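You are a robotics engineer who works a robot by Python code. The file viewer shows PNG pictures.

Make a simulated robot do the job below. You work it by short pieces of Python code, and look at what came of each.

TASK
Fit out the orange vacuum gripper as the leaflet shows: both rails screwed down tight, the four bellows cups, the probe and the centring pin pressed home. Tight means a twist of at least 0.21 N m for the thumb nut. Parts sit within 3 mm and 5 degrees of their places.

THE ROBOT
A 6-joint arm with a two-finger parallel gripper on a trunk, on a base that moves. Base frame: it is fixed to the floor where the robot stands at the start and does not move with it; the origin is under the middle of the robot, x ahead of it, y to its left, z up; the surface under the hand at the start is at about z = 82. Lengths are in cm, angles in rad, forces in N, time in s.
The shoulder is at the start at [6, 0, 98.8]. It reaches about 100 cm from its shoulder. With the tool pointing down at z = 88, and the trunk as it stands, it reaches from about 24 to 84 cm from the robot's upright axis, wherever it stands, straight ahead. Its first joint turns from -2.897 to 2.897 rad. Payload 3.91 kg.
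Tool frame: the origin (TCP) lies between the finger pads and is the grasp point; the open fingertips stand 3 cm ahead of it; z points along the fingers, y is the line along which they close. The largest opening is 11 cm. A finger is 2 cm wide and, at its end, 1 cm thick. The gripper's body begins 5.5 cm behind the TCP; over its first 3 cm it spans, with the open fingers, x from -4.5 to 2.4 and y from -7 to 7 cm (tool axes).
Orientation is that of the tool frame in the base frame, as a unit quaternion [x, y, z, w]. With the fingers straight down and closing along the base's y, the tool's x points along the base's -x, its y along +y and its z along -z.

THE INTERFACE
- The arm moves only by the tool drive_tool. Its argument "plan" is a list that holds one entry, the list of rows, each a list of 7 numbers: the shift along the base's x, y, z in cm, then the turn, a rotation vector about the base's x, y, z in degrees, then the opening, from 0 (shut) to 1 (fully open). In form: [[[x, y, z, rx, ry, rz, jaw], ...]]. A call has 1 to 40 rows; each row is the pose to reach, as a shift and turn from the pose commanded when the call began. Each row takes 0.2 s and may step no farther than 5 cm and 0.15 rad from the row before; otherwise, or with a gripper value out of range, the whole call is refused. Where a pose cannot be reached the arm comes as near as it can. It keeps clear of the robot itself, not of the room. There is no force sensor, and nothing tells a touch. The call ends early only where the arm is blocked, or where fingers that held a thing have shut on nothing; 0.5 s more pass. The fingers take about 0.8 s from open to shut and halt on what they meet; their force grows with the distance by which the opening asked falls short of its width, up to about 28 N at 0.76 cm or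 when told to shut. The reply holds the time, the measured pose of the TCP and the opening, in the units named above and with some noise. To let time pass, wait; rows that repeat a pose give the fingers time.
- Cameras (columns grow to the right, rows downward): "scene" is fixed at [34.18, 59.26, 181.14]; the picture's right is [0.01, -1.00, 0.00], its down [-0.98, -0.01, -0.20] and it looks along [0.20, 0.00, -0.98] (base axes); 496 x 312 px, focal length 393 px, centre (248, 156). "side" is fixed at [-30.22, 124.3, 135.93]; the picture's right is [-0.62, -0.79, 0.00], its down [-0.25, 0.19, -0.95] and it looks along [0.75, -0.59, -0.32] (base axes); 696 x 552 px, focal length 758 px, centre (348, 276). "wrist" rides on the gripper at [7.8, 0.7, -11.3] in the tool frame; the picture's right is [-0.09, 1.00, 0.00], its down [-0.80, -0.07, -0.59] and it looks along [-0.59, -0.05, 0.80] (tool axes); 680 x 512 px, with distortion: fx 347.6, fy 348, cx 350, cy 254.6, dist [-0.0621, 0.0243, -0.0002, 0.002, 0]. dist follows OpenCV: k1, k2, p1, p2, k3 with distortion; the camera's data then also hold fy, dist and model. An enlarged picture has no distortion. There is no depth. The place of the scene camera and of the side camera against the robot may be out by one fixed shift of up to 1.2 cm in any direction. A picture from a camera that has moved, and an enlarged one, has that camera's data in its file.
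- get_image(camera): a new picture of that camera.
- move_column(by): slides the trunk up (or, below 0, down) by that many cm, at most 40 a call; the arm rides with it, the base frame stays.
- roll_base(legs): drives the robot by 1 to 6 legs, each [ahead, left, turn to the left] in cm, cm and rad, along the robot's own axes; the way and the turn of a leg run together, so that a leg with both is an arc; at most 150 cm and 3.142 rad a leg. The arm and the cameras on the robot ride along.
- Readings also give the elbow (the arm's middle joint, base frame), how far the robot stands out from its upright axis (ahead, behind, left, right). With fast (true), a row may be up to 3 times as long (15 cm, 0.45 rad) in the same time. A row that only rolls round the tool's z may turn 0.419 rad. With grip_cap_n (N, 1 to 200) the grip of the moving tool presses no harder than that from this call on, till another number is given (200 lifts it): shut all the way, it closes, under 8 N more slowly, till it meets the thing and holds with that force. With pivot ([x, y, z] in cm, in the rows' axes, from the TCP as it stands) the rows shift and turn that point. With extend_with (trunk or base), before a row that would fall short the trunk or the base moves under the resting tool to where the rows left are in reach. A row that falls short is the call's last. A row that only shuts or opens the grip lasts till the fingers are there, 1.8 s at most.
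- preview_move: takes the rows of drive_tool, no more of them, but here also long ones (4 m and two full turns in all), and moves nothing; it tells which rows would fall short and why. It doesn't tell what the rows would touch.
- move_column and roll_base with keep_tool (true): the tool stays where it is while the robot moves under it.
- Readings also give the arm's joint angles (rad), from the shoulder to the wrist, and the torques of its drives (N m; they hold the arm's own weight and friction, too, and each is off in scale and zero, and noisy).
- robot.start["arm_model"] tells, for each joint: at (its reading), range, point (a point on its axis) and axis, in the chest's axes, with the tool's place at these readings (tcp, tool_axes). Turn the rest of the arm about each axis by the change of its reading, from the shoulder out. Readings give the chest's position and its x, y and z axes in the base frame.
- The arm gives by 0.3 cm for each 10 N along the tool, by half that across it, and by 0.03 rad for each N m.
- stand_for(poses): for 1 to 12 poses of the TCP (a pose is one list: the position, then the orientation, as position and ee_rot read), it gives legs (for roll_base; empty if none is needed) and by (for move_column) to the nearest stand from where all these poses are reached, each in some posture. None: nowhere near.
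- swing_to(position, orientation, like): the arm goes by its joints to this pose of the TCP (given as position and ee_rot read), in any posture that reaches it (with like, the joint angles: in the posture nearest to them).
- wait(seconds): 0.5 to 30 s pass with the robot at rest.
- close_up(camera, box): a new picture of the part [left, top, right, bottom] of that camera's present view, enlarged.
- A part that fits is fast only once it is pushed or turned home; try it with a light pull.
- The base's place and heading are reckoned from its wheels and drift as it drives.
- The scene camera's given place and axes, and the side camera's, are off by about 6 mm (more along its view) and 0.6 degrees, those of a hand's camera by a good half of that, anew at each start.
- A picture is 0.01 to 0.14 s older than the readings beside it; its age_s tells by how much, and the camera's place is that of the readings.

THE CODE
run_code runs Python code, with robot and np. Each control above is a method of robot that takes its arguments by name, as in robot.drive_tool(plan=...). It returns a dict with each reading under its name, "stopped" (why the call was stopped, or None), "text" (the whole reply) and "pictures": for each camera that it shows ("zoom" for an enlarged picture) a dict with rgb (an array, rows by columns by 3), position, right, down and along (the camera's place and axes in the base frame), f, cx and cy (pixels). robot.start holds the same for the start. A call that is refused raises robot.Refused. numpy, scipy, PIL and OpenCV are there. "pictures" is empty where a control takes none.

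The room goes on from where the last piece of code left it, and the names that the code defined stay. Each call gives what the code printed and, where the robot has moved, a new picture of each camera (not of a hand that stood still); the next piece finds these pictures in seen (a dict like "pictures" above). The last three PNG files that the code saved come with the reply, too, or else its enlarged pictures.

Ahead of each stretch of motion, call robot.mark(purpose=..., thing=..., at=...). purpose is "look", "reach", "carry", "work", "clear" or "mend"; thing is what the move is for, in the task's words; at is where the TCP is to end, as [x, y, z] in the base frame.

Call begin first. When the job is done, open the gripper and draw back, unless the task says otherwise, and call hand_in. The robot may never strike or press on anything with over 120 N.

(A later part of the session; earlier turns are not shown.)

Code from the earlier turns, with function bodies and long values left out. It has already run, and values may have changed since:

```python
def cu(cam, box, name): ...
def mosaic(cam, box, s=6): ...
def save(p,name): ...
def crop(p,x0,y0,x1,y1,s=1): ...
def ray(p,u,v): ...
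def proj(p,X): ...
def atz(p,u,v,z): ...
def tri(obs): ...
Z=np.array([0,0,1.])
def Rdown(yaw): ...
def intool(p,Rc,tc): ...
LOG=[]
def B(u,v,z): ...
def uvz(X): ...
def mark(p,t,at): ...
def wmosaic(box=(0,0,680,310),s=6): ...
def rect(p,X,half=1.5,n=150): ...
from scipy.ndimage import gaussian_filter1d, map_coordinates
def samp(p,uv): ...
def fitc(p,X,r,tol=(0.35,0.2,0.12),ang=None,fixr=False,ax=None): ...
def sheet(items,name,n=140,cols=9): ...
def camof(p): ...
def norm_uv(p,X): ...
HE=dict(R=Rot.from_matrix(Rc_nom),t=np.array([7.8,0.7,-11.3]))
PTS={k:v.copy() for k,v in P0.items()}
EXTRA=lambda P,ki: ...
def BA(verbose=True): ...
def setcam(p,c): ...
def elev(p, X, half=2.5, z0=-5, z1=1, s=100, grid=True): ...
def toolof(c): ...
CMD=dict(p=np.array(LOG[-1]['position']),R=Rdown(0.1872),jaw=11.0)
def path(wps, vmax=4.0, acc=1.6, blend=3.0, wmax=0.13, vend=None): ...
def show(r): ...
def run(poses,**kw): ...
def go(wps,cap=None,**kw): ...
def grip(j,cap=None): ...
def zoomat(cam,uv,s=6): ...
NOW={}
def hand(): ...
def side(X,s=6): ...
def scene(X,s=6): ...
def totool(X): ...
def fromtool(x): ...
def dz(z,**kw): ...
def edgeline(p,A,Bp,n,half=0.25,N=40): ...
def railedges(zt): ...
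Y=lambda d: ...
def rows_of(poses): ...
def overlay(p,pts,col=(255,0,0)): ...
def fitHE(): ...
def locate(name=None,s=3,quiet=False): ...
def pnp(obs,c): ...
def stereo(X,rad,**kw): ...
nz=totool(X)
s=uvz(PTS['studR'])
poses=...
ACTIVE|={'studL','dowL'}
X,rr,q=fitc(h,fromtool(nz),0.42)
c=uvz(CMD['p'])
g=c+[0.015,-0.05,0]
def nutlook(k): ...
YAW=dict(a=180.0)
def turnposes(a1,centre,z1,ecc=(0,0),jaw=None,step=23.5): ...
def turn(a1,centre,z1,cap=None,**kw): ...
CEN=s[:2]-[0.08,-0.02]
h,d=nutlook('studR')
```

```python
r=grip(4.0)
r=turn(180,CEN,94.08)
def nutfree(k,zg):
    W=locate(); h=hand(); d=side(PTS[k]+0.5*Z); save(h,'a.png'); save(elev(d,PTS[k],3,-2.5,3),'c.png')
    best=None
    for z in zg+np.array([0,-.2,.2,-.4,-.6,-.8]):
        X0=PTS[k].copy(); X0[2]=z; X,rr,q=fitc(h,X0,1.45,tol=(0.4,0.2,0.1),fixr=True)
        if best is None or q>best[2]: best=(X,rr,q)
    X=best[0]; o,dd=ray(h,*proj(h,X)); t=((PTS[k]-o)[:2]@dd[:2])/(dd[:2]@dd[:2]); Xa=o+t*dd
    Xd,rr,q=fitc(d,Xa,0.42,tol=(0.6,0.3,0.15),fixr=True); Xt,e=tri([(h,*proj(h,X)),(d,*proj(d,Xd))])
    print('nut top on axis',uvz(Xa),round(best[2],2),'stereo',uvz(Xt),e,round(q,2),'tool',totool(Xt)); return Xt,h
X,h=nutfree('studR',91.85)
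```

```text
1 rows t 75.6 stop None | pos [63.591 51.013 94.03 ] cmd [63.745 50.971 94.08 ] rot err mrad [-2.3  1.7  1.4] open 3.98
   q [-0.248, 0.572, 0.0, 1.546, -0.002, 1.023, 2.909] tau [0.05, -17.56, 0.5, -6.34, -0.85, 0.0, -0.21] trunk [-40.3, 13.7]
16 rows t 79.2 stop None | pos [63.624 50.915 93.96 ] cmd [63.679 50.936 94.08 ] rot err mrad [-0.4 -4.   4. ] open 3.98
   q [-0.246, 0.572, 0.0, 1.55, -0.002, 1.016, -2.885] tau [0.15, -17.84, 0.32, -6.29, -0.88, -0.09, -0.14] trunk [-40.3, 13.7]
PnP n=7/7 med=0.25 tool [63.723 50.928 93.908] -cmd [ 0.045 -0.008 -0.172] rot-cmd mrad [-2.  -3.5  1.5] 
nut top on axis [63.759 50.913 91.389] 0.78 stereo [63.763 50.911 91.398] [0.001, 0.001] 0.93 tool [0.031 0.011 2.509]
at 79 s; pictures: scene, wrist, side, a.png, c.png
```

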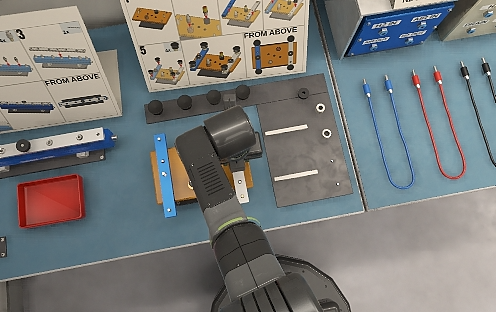

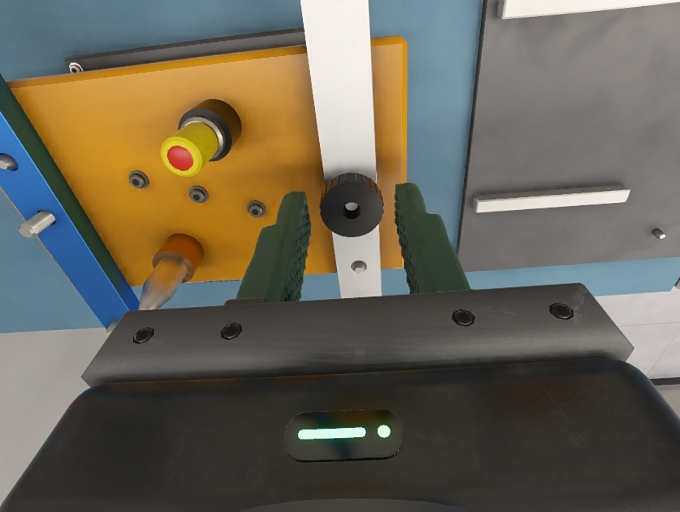

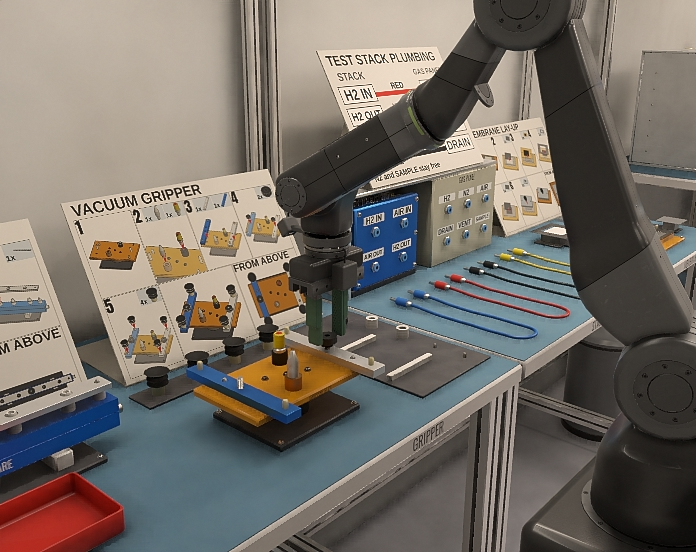

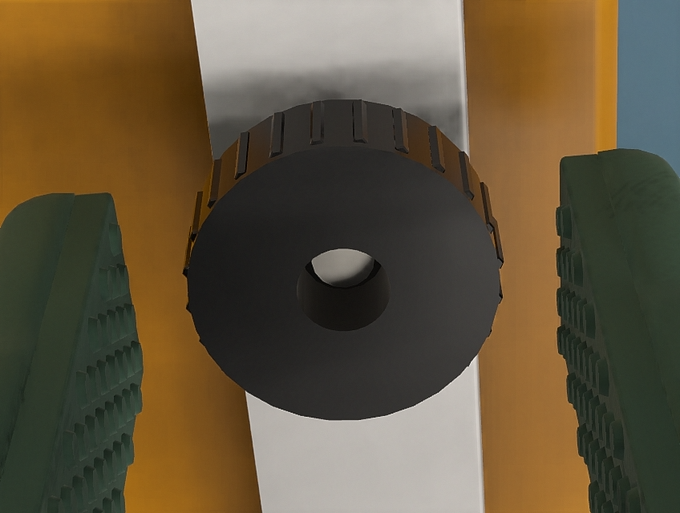

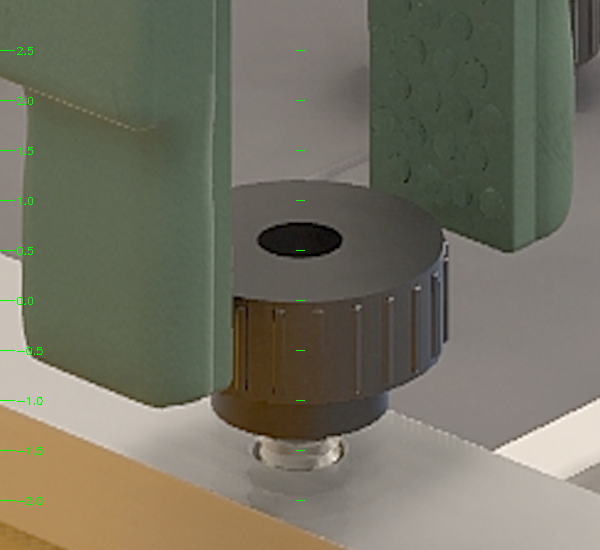

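```python
CEN=s[:2]-[0.05,-0.01]
p=B(CEN[0],CEN[1],93.56)
r=run([(p,CMD['R'],3.6),(p,CMD['R'],0.0)],grip_cap_n=15)
r=turn(-152,CEN,93.30)
nz=np.array([0,0,2.0]); h,d=nutlook('studR')
```

```text
2 rows t 80.3 stop None | pos [63.543 50.808 93.53 ] cmd [63.709 50.926 93.56 ] rot err mrad [-0.2 -2.   4. ] open 2.83
   q [-0.246, 0.581, 0.0, 1.553, -0.002, 1.005, -2.885] tau [1.08, -16.54, 0.38, -5.65, -0.89, 0.3, -0.22] trunk [-40.3, 13.7]
16 rows t 84.0 stop None | pos [63.685 50.863 93.43 ] cmd [63.709 50.926 93.3  ] rot err mrad [-2.6  3.6 -4.9] open 2.82
   q [-0.246, 0.585, 0.0, 1.552, -0.002, 1.007, 2.916] tau [-0.76, -15.93, 0.17, -4.99, -0.38, -0.05, -0.13] trunk [-40.3, 13.7]
PnP n=7/7 med=0.48 tool [63.722 50.909 93.295] -cmd [ 0.014 -0.017 -0.005] rot-cmd mrad [-2.2  2.5 -5. ] 
nut [63.766 50.922 91.295] 0.434 0.9444444444444444 [0.051 0.007 2.   ]
at 84 s; pictures: scene, wrist, side, a.png, c.png
```

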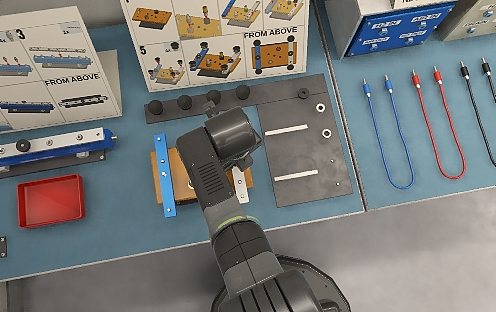

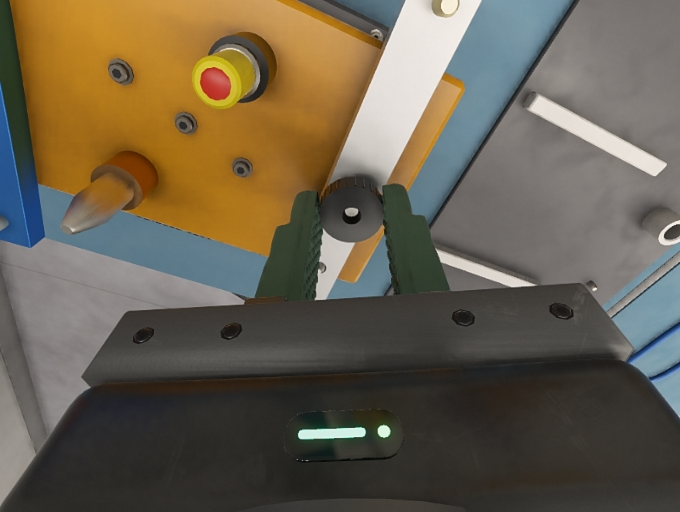

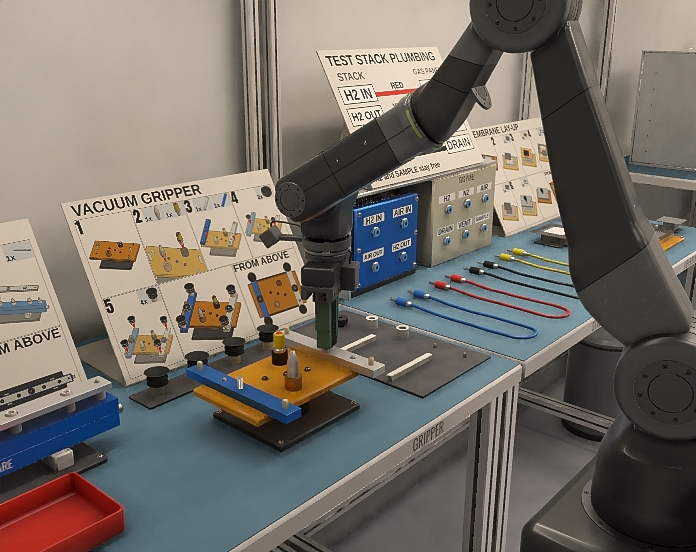

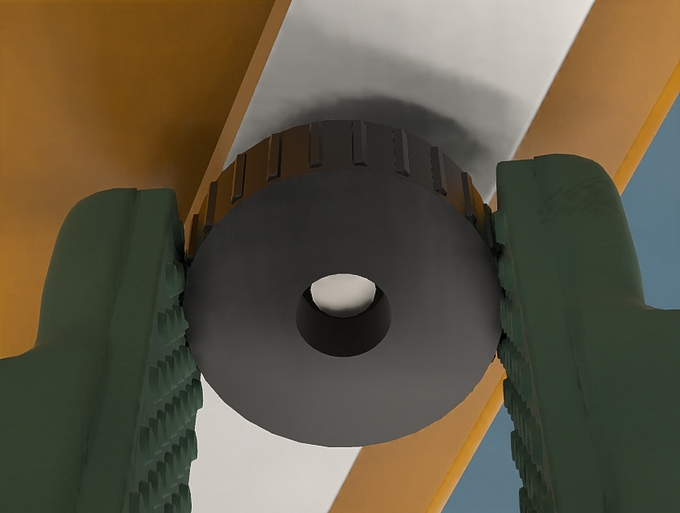

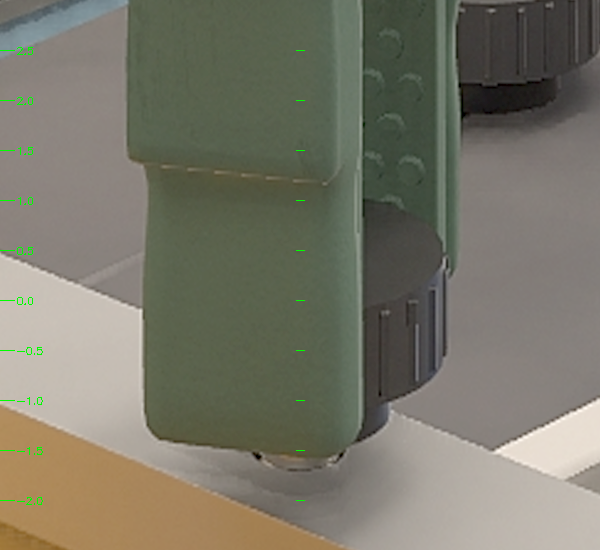

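```python
top=91.285
def stroke(top,a0=180,a1=-152,cap=15):
    grip(4.0); turn(a0,CEN,top+2.12); grip(0,cap)
    top-=0.125*(a0-a1)/360; turn(a1,CEN,top+2.10); return top
top=stroke(top); top=stroke(top); print(top)
h,d=nutlook('studR')
```

```text
1 rows t 84.5 stop None | pos [63.604 51.031 93.22 ] cmd [63.709 50.926 93.3  ] rot err mrad [-4.9  5.3  1.4] open 4.02
   q [-0.246, 0.586, 0.0, 1.553, -0.002, 1.005, 2.911] tau [-0.11, -17.52, 0.42, -6.03, -0.85, -0.07, -0.21] trunk [-40.3, 13.7]
16 rows t 88.1 stop None | pos [63.634 50.913 93.25 ] cmd [63.709 50.926 93.405] rot err mrad [6.2 1.4 4. ] open 4.02
   q [-0.243, 0.585, 0.0, 1.552, 0.005, 1.005, -2.896] tau [0.44, -17.25, 0.51, -6.27, -0.75, -0.07, -0.13] trunk [-40.3, 13.7]
1 rows t 89.4 stop None | pos [63.599 50.95  93.3  ] cmd [63.709 50.926 93.405] rot err mrad [ 3.8 -2.4  4. ] open 2.8
   q [-0.244, 0.581, 0.0, 1.557, 0.002, 0.998, -2.89] tau [1.26, -17.06, 0.58, -5.12, -0.92, 0.12, -0.23] trunk [-40.3, 13.7]
16 rows t 93.1 stop None | pos [63.587 50.993 93.33 ] cmd [63.709 50.926 93.27 ] rot err mrad [ 4.3 -1.4 -3. ] open 2.82
   q [-0.243, 0.583, 0.0, 1.555, 0.003, 1.0, 2.908] tau [1.04, -17.63, 0.5, -6.05, -1.02, 0.25, -0.12] trunk [-40.3, 13.7]
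1 rows t 93.8 stop None | pos [63.597 50.656 93.46 ] cmd [63.709 50.926 93.27 ] rot err mrad [ 4.3 -1.4 -3. ] open 4.03
   q [-0.243, 0.583, 0.0, 1.555, 0.003, 1.002, 2.906] tau [0.19, -17.67, 0.37, -6.49, -0.82, 0.07, -0.14] trunk [-40.3, 13.7]
16 rows t 98.2 stop None | pos [63.653 50.91  93.16 ] cmd [63.709 50.926 93.29 ] rot err mrad [-3.8  2.4 -3.9] open 4.03
   q [-0.246, 0.588, 0.0, 1.555, -0.003, 0.998, -2.88] tau [0.8, -17.38, 0.15, -6.16, -0.82, -0.09, -0.21] trunk [-40.3, 13.7]
1 rows t 99.5 stop None | pos [63.615 50.866 93.14 ] cmd [63.709 50.926 93.29 ] rot err mrad [ 4.2  1.6 -3.9] open 2.82
   q [-0.243, 0.586, 0.0, 1.553, 0.007, 1.0, -2.889] tau [1.44, -18.29, 0.4, -6.45, -1.03, 0.27, -0.18] trunk [-40.3, 13.7]
16 rows t 103.3 stop None | pos [63.584 50.811 93.02 ] cmd [63.709 50.926 93.154] rot err mrad [-2.  -0.3 -3. ] open 2.8
   q [-0.246, 0.588, 0.0, 1.557, -0.002, 0.997, 2.913] tau [1.35, -18.2, 0.73, -5.72, -1.18, 0.34, -0.11] trunk [-40.3, 13.7]
91.05444444444444
PnP n=6/7 med=0.38 tool [63.749 50.919 92.978] -cmd [ 0.041 -0.007 -0.177] rot-cmd mrad [-2.2 -0.2 -3.1] 
nut [63.711 50.893 90.978] 0.433 0.8333333333333334 [-0.044  0.002  2.   ]
at 103 s; pictures: scene, wrist, side, a.png, c.png
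```

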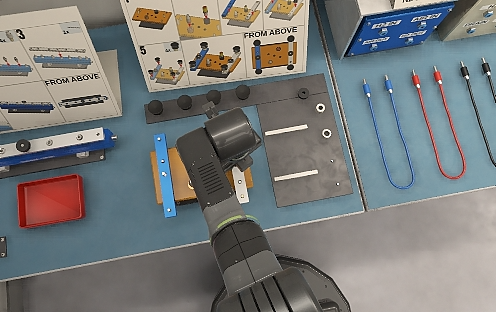

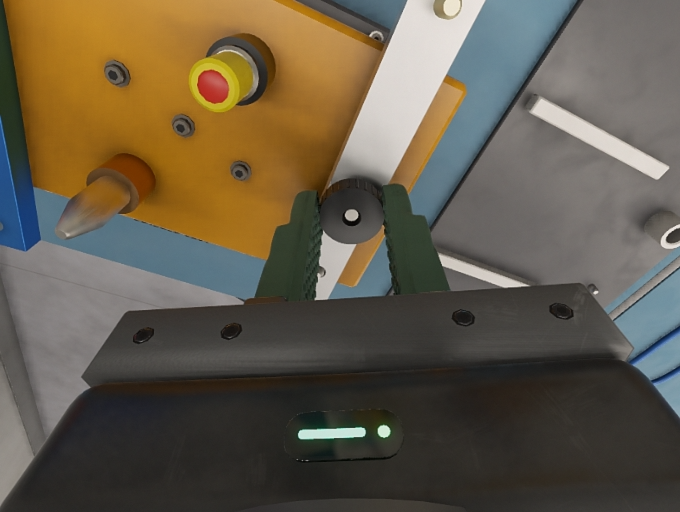

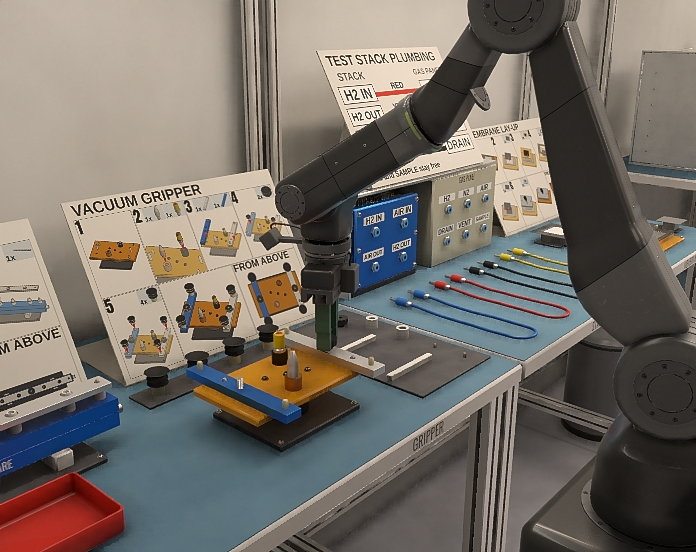

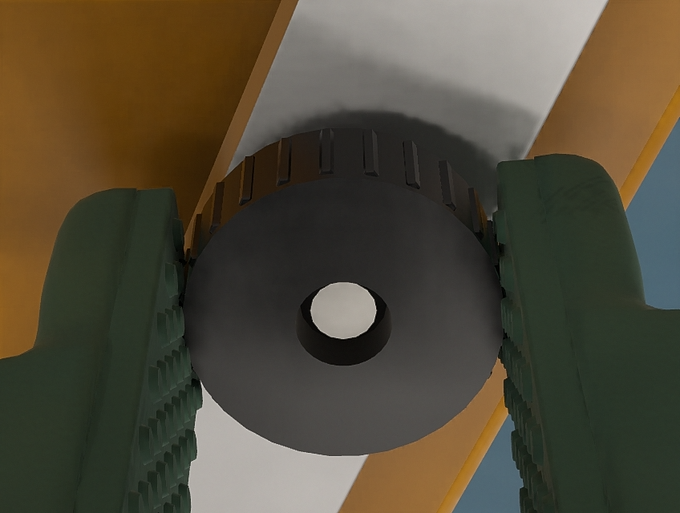

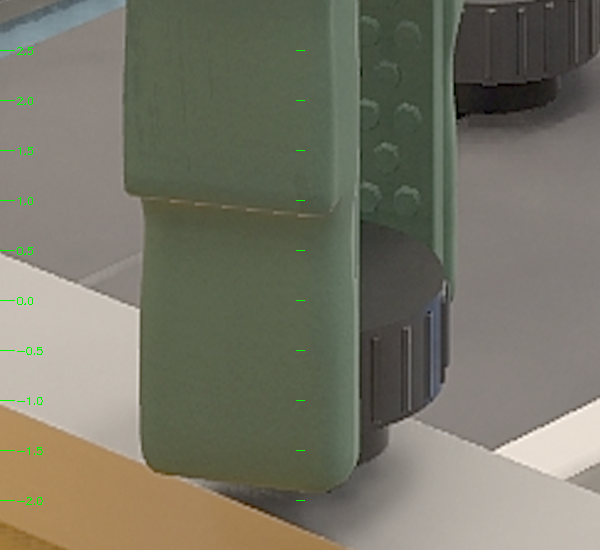

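```python
top=stroke(91.06)
grip(4.0); turn(180,CEN,top+2.12); grip(0,15)
def nutstate(k,name='a.png'):
    h=hand(); save(h,name); ht=intool(h,HE['R'].as_matrix(),HE['t']); ax=(np.array([1.,0,0]),np.array([0,1.,0]))
    zs=NOW['p'][2]-PTS[k][2]
    Xs,r1,q1=fitc(ht,[0,0,zs],0.297,tol=(0.3,0.2,0.1),ax=ax,ang=np.linspace(60,300,60))
    Xn,r2,q2=fitc(ht,Xs-[0,0,0.13],1.45,tol=(0.2,0.1,0.08),ax=ax,ang=np.linspace(110,250,60),fixr=True)
    o,dd=ray(ht,*proj(ht,Xn)); t=((Xs-o)[:2]@dd[:2])/(dd[:2]@dd[:2]); Xa=o+t*dd
    a=np.radians(np.arange(-45,45,0.1)); zz=np.linspace(0.25,0.8,12)
    pts=Xa+np.stack([1.48*np.cos(a)[None]+0*zz[:,None],1.48*np.sin(a)[None]+0*zz[:,None],zz[:,None]+0*a[None]],-1)
    pr=samp(ht,proj(ht,pts)).mean(0); g=np.linalg.norm(gaussian_filter1d(pr,3,axis=0,order=1),axis=-1)
    ph=np.degrees(np.angle((np.minimum(g,np.percentile(g,85))*np.exp(24j*a)).sum()))/24
    print(f'stud in tool {Xs} r {r1:.3f} q {q1:.2f}/{q2:.2f} nut top above stud top {Xs[2]-Xa[2]:.3f} rib phase {ph:.1f}')
W=locate(); nutstate('studR')
```

```text
1 rows t 104.2 stop None | pos [63.565 50.814 93.07 ] cmd [63.709 50.926 93.154] rot err mrad [-4.3  1.4 -3. ] open 4.03
   q [-0.246, 0.59, 0.0, 1.557, -0.002, 0.997, 2.915] tau [0.23, -17.85, 0.64, -6.22, -0.82, -0.02, -0.19] trunk [-40.3, 13.7]
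16 rows t 107.9 stop None | pos [63.577 50.771 93.07 ] cmd [63.709 50.926 93.18 ] rot err mrad [-1.6  4.2  0.1] open 4.03
   q [-0.244, 0.59, 0.0, 1.555, 0.0, 1.002, -2.887] tau [0.53, -17.73, 0.62, -6.55, -0.77, 0.07, -0.13] trunk [-40.3, 13.7]
1 rows t 109.0 stop None | pos [63.645 50.81  93.09 ] cmd [63.709 50.926 93.18 ] rot err mrad [-2.   0.2  2. ] open 2.8
   q [-0.246, 0.588, 0.0, 1.559, -0.003, 0.997, -2.883] tau [1.87, -18.03, 0.66, -7.43, -1.33, -0.34, -0.24] trunk [-40.3, 13.7]
16 rows t 112.6 stop None | pos [63.7  50.83 92.86] cmd [63.709 50.926 93.045] rot err mrad [ 2.3 -1.7  1.4] open 2.84
   q [-0.244, 0.59, 0.0, 1.557, 0.003, 0.993, 2.904] tau [-0.05, -17.52, 0.42, -5.81, -0.38, -0.16, -0.22] trunk [-40.3, 13.7]
1 rows t 113.5 stop None | pos [63.693 50.852 92.81 ] cmd [63.709 50.926 93.045] rot err mrad [4.  0.6 1.4] open 4.02
   q [-0.244, 0.59, 0.0, 1.559, 0.003, 0.993, 2.904] tau [0.57, -17.42, 0.47, -5.94, -0.77, -0.1, -0.22] trunk [-40.3, 13.7]
16 rows t 117.1 stop None | pos [63.702 50.84  92.82 ] cmd [63.709 50.926 93.065] rot err mrad [0.4 4.  2. ] open 4.02
   q [-0.243, 0.592, 0.0, 1.552, 0.002, 1.0, -2.89] tau [-0.29, -17.44, 0.43, -5.81, -0.92, 0.06, -0.12] trunk [-40.3, 13.7]
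1 rows t 118.2 stop None | pos [63.618 50.774 93.   ] cmd [63.709 50.926 93.065] rot err mrad [-2.2 -1.8  4. ] open 2.83
   q [-0.244, 0.59, 0.0, 1.555, -0.002, 0.997, -2.889] tau [1.46, -17.7, 0.32, -7.34, -1.42, -0.23, -0.15] trunk [-40.3, 13.7]
PnP n=5/5 med=0.43 tool [63.75  50.921 92.913] -cmd [ 0.041 -0.005 -0.152] rot-cmd mrad [-2.3 -0.6  2.8] ['dowR', 'probe', 'scr1', 'scr2', 'scr3']
stud in tool [0.    0.003 2.111] r 0.300 q 1.00/0.98 nut top above stud top 0.131 rib phase 2.4
at 118 s; pictures: scene, wrist, side, a.png
```

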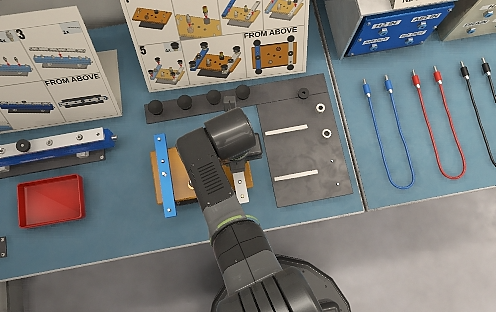

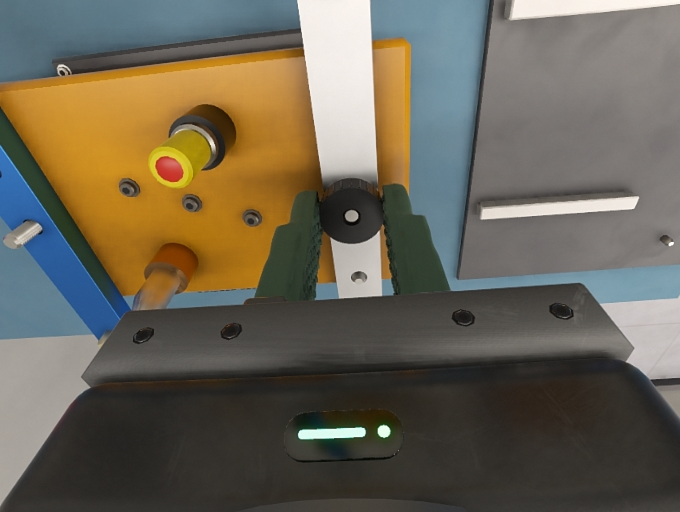

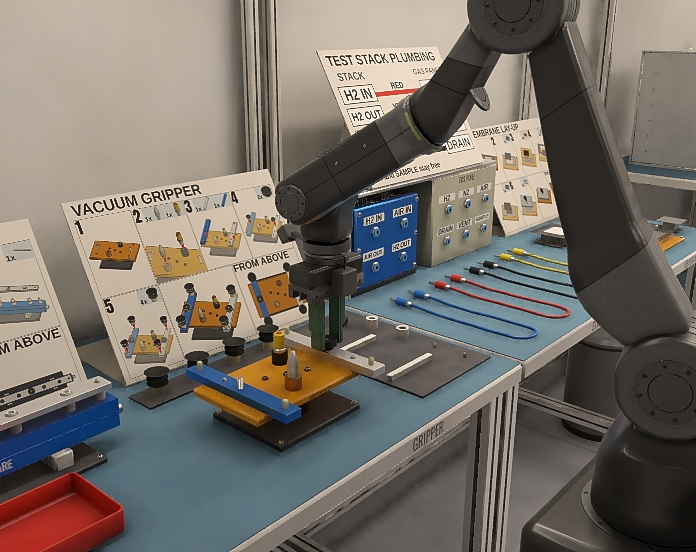

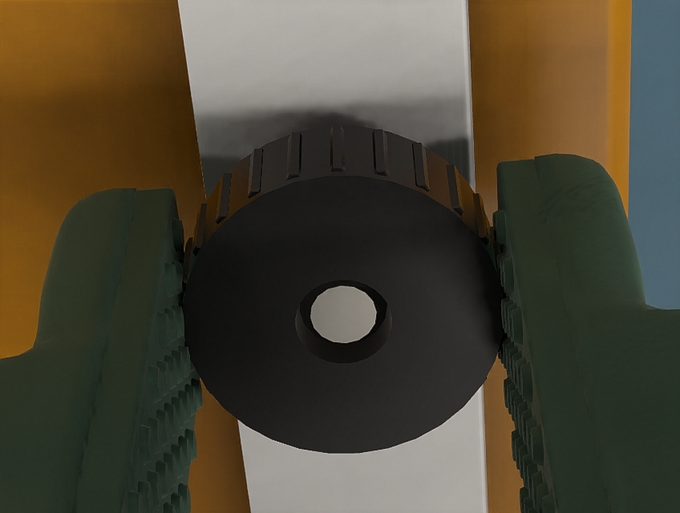

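```python
r=turn(55,CEN,93.02,step=18)
NOW['p']=NOW['p']-[0,0,0.04]; nutstate('studR')
print('free tau7',np.mean([x['joint torques'][6] for x in LOG[:-1]]),np.std([x['joint torques'][6] for x in LOG[:-1]]))
```

```text
8 rows t 120.2 stop None | pos [63.623 50.743 92.83 ] cmd [63.709 50.926 93.02 ] rot err mrad [-1.5  3.7 -0.1] open 2.8
   q [-0.244, 0.59, 0.0, 1.557, -0.002, 0.997, -0.705] tau [0.9, -17.76, 0.42, -6.18, -0.94, 0.11, -0.1] trunk [-40.3, 13.7]
stud in tool [-0.128  0.012  2.071] r 0.301 q 1.00/1.00 nut top above stud top 0.094 rib phase 7.0
free tau7 -0.16939999999999997 0.040269591505253687
at 120 s; pictures: scene, wrist, side, a.png
```

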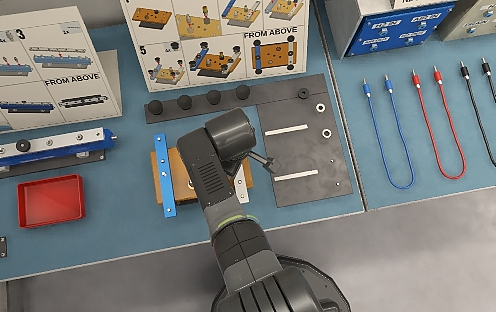

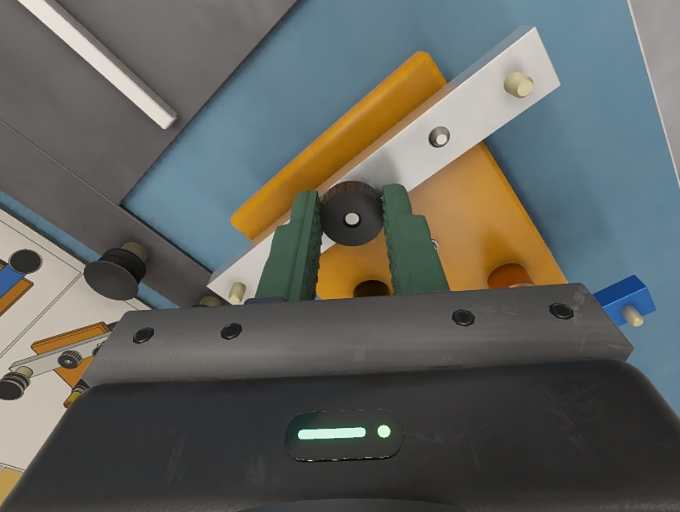

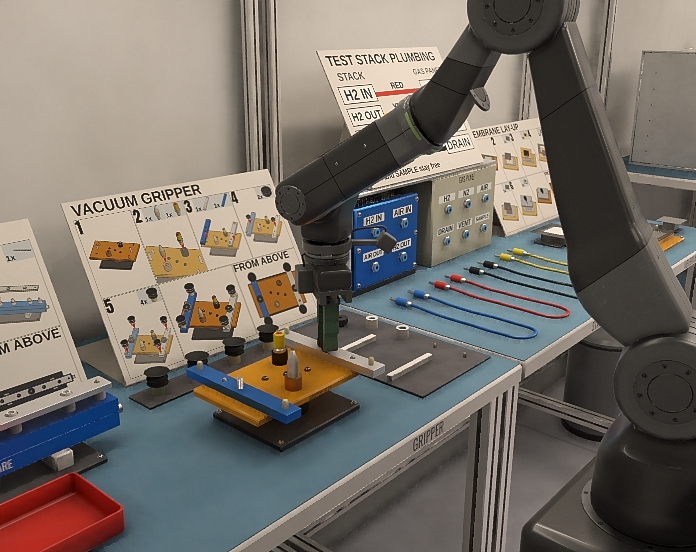

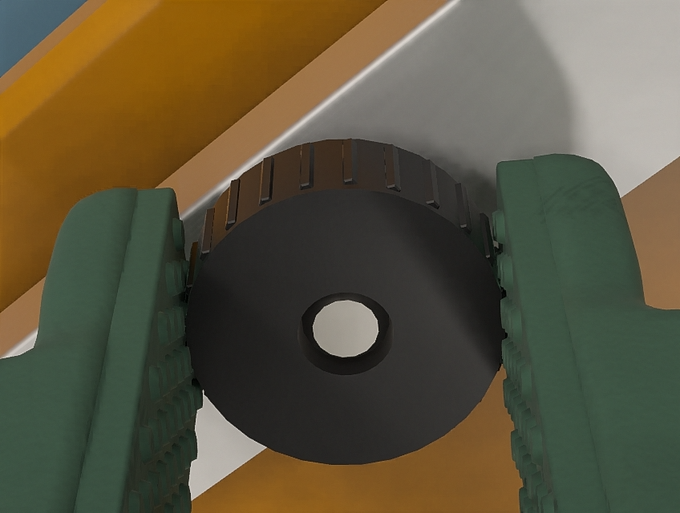

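```python
r=turn(45,CEN,93.02,step=6); nutstate('studR')
```

```text
3 rows t 121.2 stop None | pos [63.62  50.784 92.83 ] cmd [63.709 50.926 93.02 ] rot err mrad [-1.3 -2.5  1.5] open 2.77
   q [-0.246, 0.588, 0.0, 1.56, -0.003, 0.99, -0.529] tau [-0.93, -16.33, 0.34, -5.92, -0.37, 0.13, -0.04] trunk [-40.3, 13.7]
stud in tool [-0.093  0.003  2.071] r 0.300 q 1.00/0.98 nut top above stud top 0.088 rib phase 0.5
at 121 s; pictures: scene, wrist, side, a.png
```

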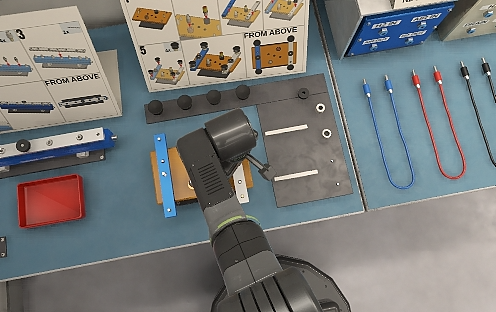

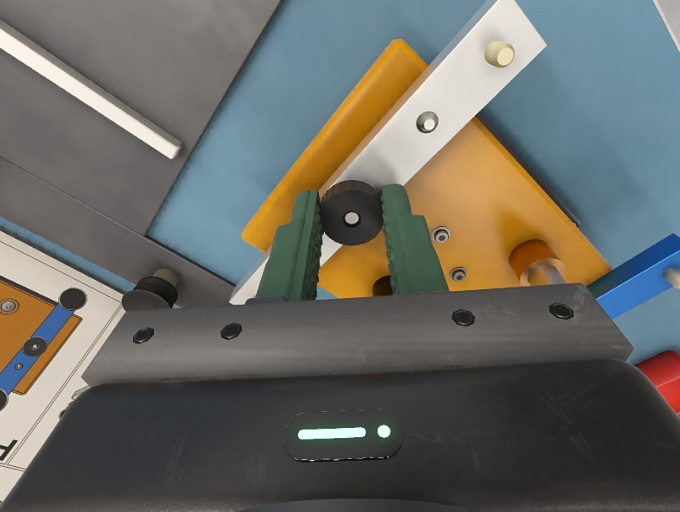

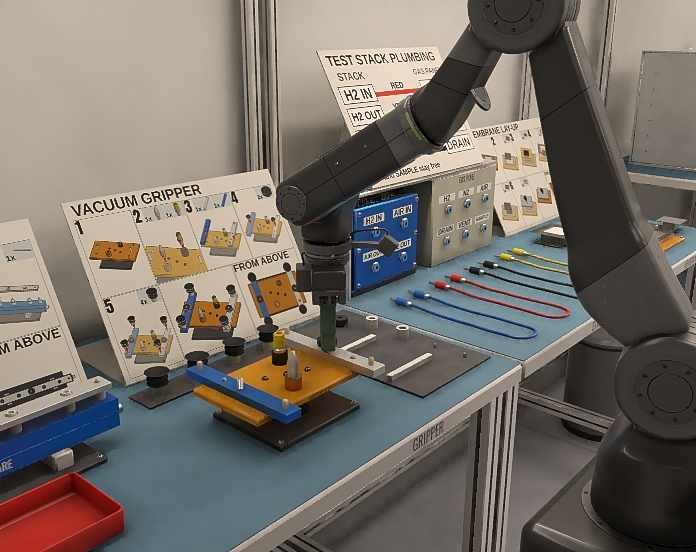

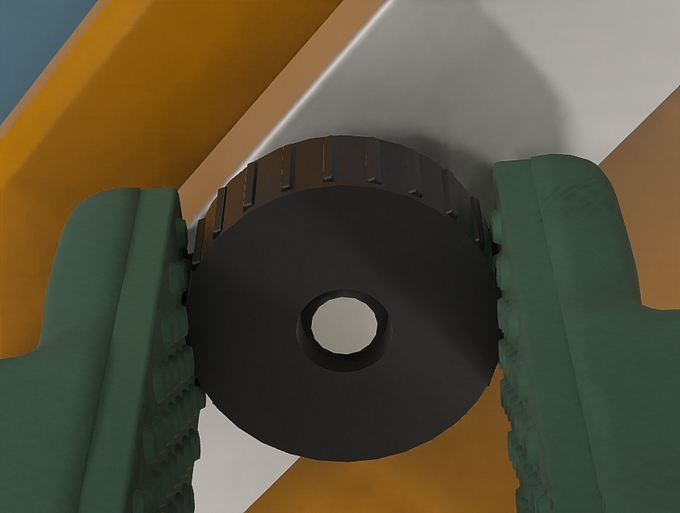

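```python
r=turn(33,CEN,93.02,step=4,cap=200); nutstate('studR')
r=turn(21,CEN,93.02,step=4); nutstate('studR','b.png')
```

```text
4 rows t 122.3 stop None | pos [63.61  50.786 92.83 ] cmd [63.709 50.926 93.02 ] rot err mrad [-2.7  3.5 12.2] open 2.74
   q [-0.244, 0.592, 0.0, 1.557, -0.002, 0.997, -0.332] tau [1.69, -16.58, 0.42, -6.43, -1.02, -0.21, 0.13] trunk [-40.3, 13.7]
stud in tool [-0.107  0.006  2.071] r 0.300 q 1.00/0.98 nut top above stud top 0.090 rib phase -0.1
4 rows t 123.5 stop None | pos [63.489 50.899 92.92 ] cmd [63.709 50.926 93.02 ] rot err mrad [-2.4  3.8  8.4] open 2.75
   q [-0.246, 0.59, 0.0, 1.559, -0.002, 0.993, -0.115] tau [0.72, -18.5, 0.47, -7.4, -0.69, -0.27, -0.04] trunk [-40.3, 13.7]
stud in tool [-0.094  0.003  2.071] r 0.300 q 1.00/0.97 nut top above stud top 0.088 rib phase -5.9
at 124 s; pictures: scene, wrist, side, a.png, b.png
```

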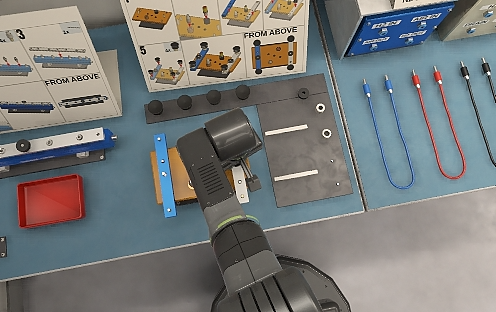

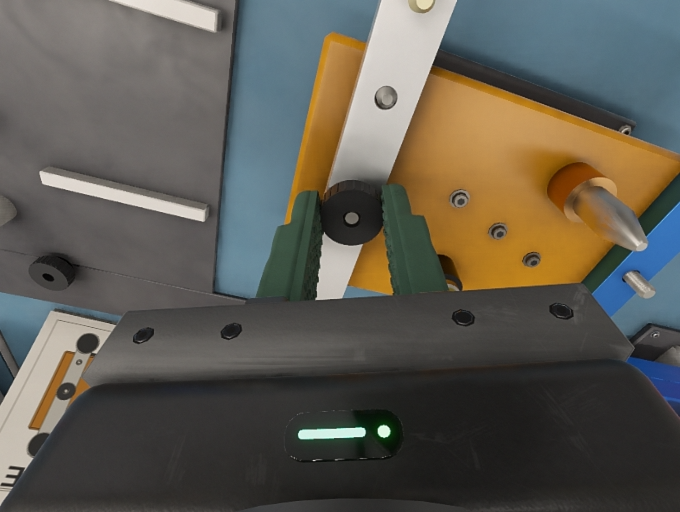

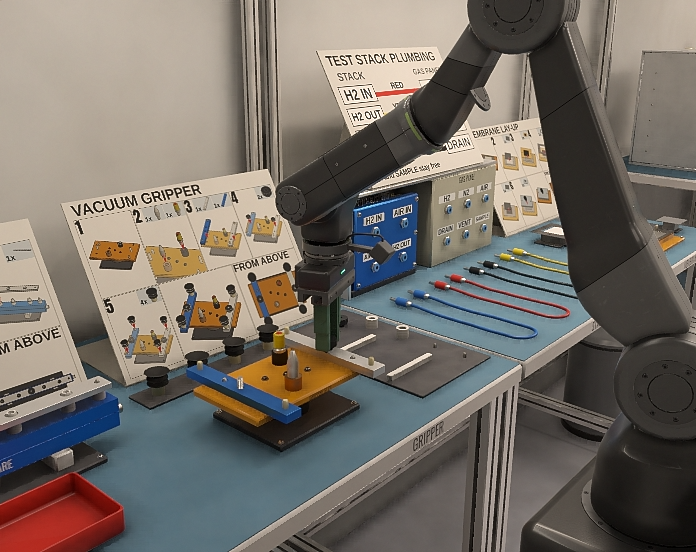

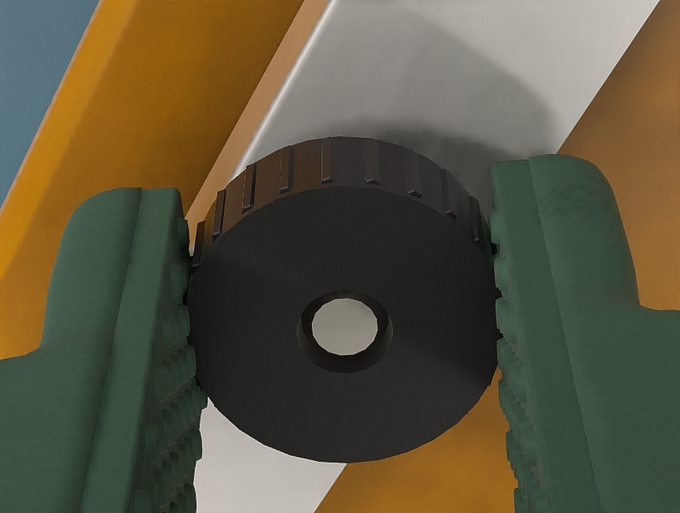

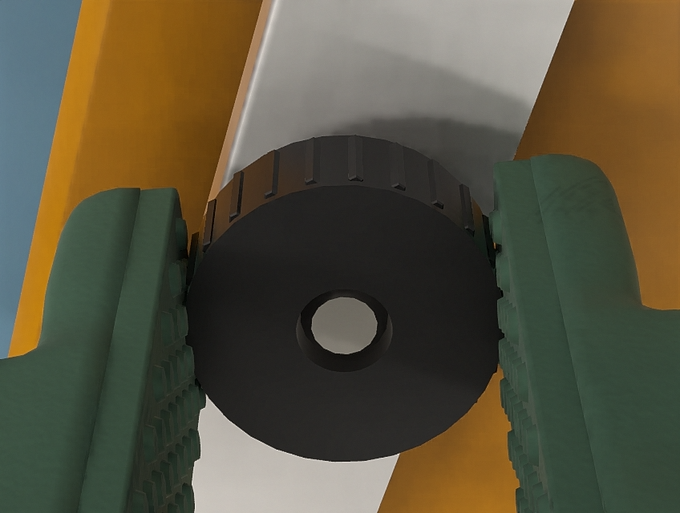

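```python
r=turn(11,CEN,93.02,step=4); nutstate('studR')
```

```text
4 rows t 124.7 stop None | pos [63.49  50.909 92.93 ] cmd [63.709 50.926 93.02 ] rot err mrad [2.  2.  3.9] open 2.78
   q [-0.244, 0.592, 0.0, 1.557, 0.0, 0.995, 0.058] tau [2.13, -16.83, 0.41, -6.61, -1.2, -0.38, 0.0] trunk [-40.3, 13.7]
stud in tool [-0.089  0.005  2.071] r 0.300 q 1.00/0.97 nut top above stud top 0.086 rib phase -1.0
at 125 s; pictures: scene, wrist, side, a.png
```

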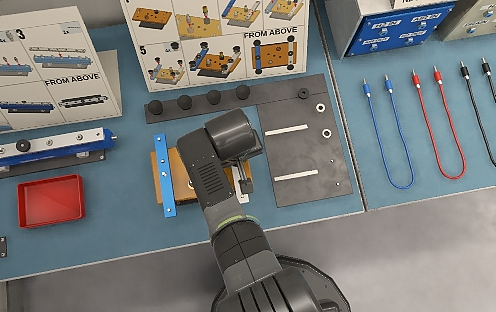

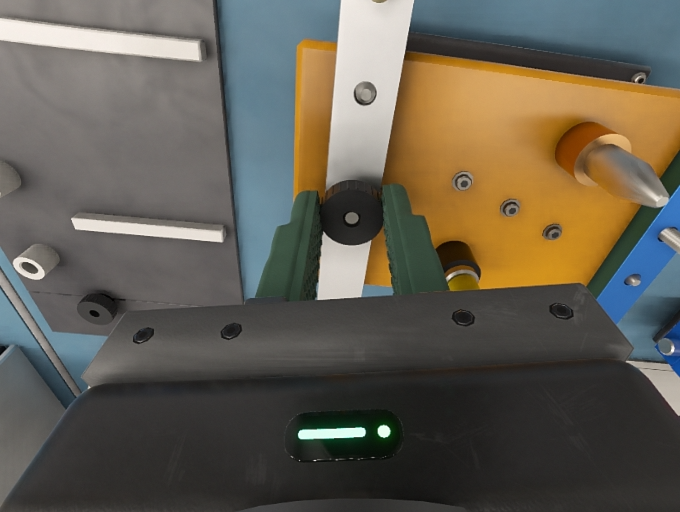

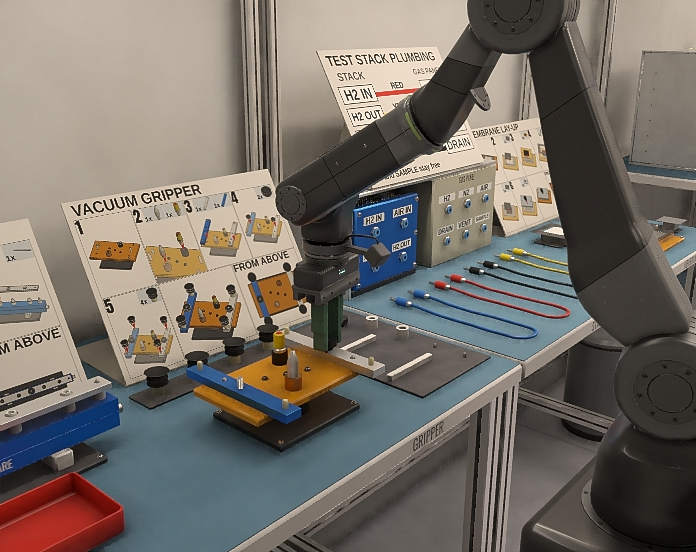

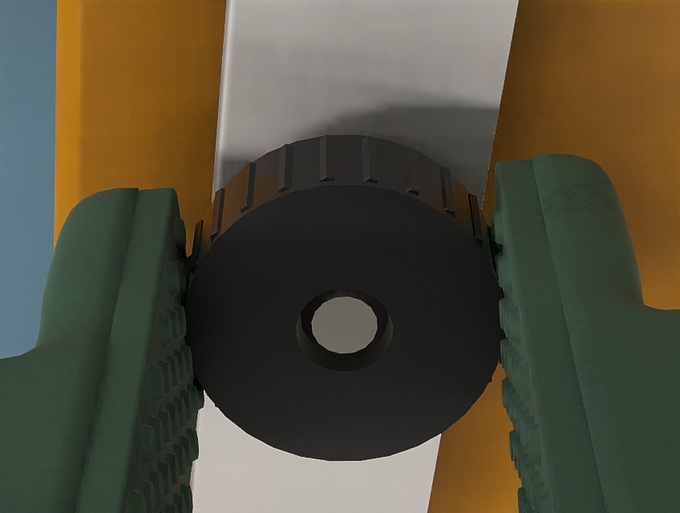

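```python
OFF=np.array([0.05,-0.13,-0.07])
c=uvz(CMD['p']); w=uvz(PTS['nut2']); g=np.array([w[0],w[1],86.03])-OFF
mark('clear','thumb nut',B(c[0],c[1],96))
r=grip(4.7)
mark('reach','second thumb nut',B(*g))
r=go([(B(c[0],c[1],97.3),None,None),(B(g[0],g[1],95),Y(0),None),(B(*g),None,None)],vmax=[2.5,4,2],blend=[2.2,4.5])
ACTIVE|={'studR'}
W=locate()
h=hand(); save(h,'a.png'); print(totool(PTS['nut2']))
```

```text
1 rows t 125.6 stop None | pos [63.683 50.681 92.85 ] cmd [63.709 50.926 93.02 ] rot err mrad [-2.   6.   3.9] open 4.67
   q [-0.243, 0.593, 0.0, 1.555, 0.0, 0.998, 0.058] tau [0.15, -17.5, 0.29, -5.82, -0.85, -0.05, -0.21] trunk [-40.3, 13.7]
14 rows t 129.4 stop None | pos [79.578 30.373 86.06 ] cmd [79.532 30.405 86.1  ] rot err mrad [0. 0. 4.] open 4.67
   q [0.141, 1.011, 0.0, 0.979, 0.002, 1.152, -0.134] tau [-0.03, -25.57, 0.42, -7.1, -0.9, 0.06, -0.16] trunk [-40.3, 13.7]
PnP n=2/2 med=0.64 tool [79.606 30.297 86.005] -cmd [ 0.074 -0.108 -0.095] rot-cmd mrad [0.2 0.1 2.7] ['hold1', 'nut2']
[ 0.024 -0.022  1.994]
at 129 s; pictures: scene, wrist, side, a.png
```

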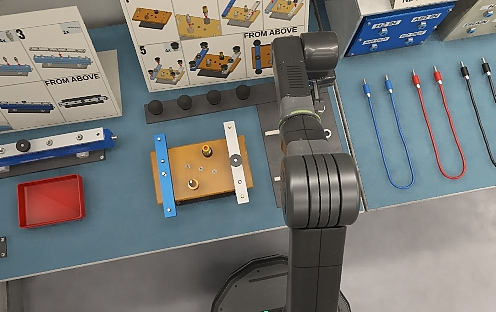

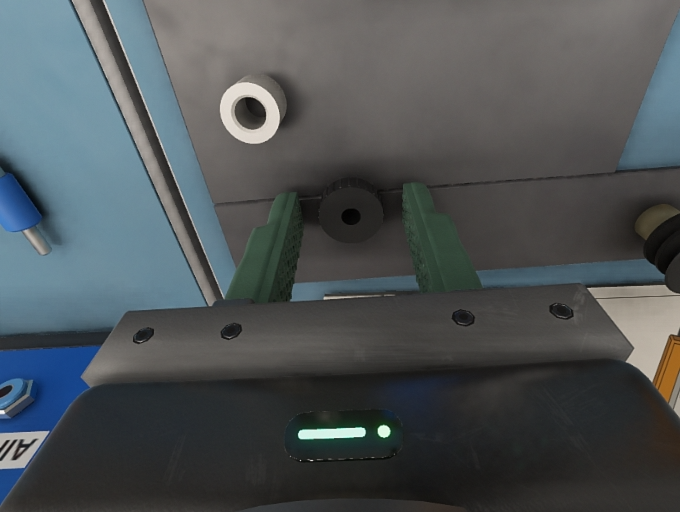

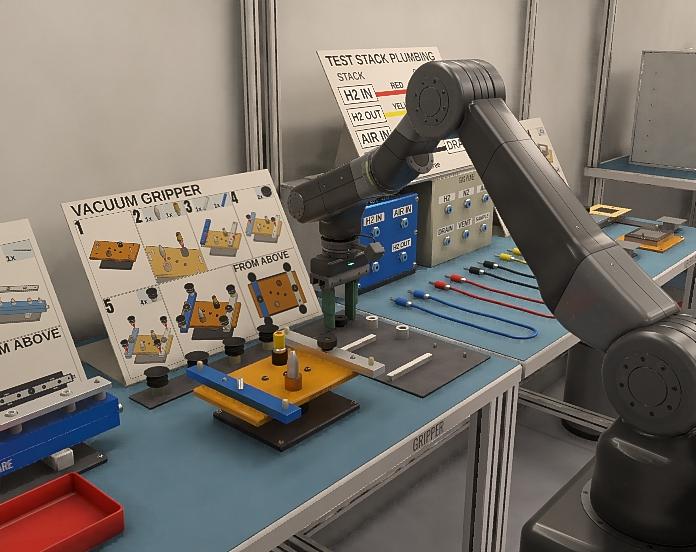

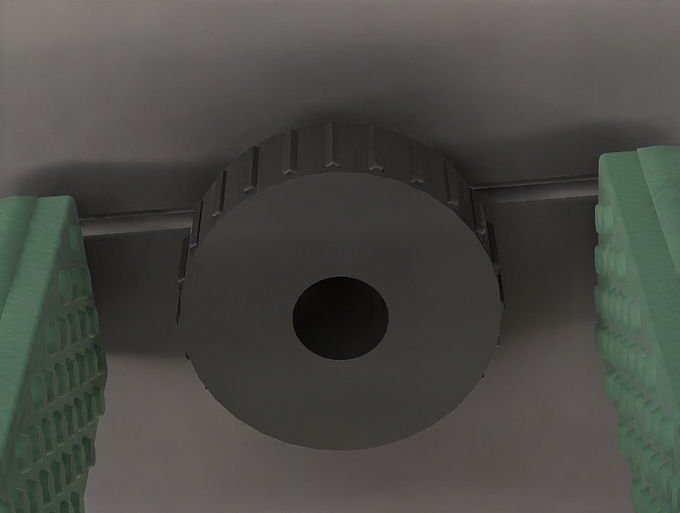

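```python
r=grip(0); assert 2.6<r['opening']<3.0
ACTIVE-={'nut2','studL'}
c=uvz(CMD['p']); s=uvz(PTS['studL']); g=np.array([s[0]-0.06,s[1]+0.05,94.9])
poses=path([(B(c[0],c[1],88.5),None,None),(B(c[0]-1.2,c[1]+2.5,95),Y(40),None),(B(74,43.5,98.6),Y(90),None),(B(68.3,57.2,99.2),Y(135),None),(B(64.3,66.5,98),Y(175),None),(B(g[0],g[1],95.9),Y(200),None),(B(*g),None,None)],vmax=[1.5,2,3,3,2.5,1.5,0.7],blend=[1.2,3,4,4,1.5,0.5],wmax=0.145)
print(len(poses),robot.preview_move(plan=[rows_of(poses)])['text'])
mark('carry','second thumb nut',B(g[0],g[1],93.4))
r=run(poses); YAW['a']=200
W=locate()
h=hand(); d=side(PTS['studL']+0.5*Z); save(h,'a.png')
X,rr,q=fitc(h,fromtool([0.02,0,2.0]),0.43); Xd,r2,q2=fitc(d,X,0.42,tol=(0.6,0.3,0.15),fixr=True); Xt,e=tri([(h,*proj(h,X)),(d,*proj(d,Xd))])
print(uvz(X),rr,q,totool(X),'stereo',uvz(Xt),e,q2,totool(Xt),'stud',s)
save(elev(d,PTS['studL'],3,-2,3.5),'c.png')
```

```text
1 rows t 130.5 stop None | pos [79.561 30.335 86.01 ] cmd [79.532 30.405 86.1  ] rot err mrad [2.4 3.8 4. ] open 2.78
   q [0.141, 1.012, 0.0, 0.977, 0.003, 1.155, -0.134] tau [0.16, -26.84, 0.81, -7.06, -0.95, 0.01, -0.2] trunk [-40.3, 13.7]
29 every row is in reach
29 rows t 137.5 stop None | pos [63.582 67.742 94.95 ] cmd [63.699 67.966 94.9  ] rot err mrad [ 2.   0.2 -3.3] open 2.78
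   q [-0.557, 0.649, 0.0, 1.384, 0.003, 1.107, -2.92] tau [0.02, -20.04, 0.54, -6.57, -0.94, -0.06, -0.13] trunk [-40.3, 13.7]
PnP n=6/6 med=0.31 tool [63.771 67.846 94.83 ] -cmd [ 0.073 -0.12  -0.07 ] rot-cmd mrad [ 2.4  0.5 -3.9] 
[63.73 67.84 92.83] 0.43735974787178306 0.9888888888888889 [-0.041 -0.003  2.   ] stereo [63.778 67.859 92.904] [0.008, 0.008] 0.5444444444444444 [ 0.01  -0.005  1.926] stud [63.759 67.916 90.802]
at 138 s; pictures: scene, wrist, side, a.png, c.png
```

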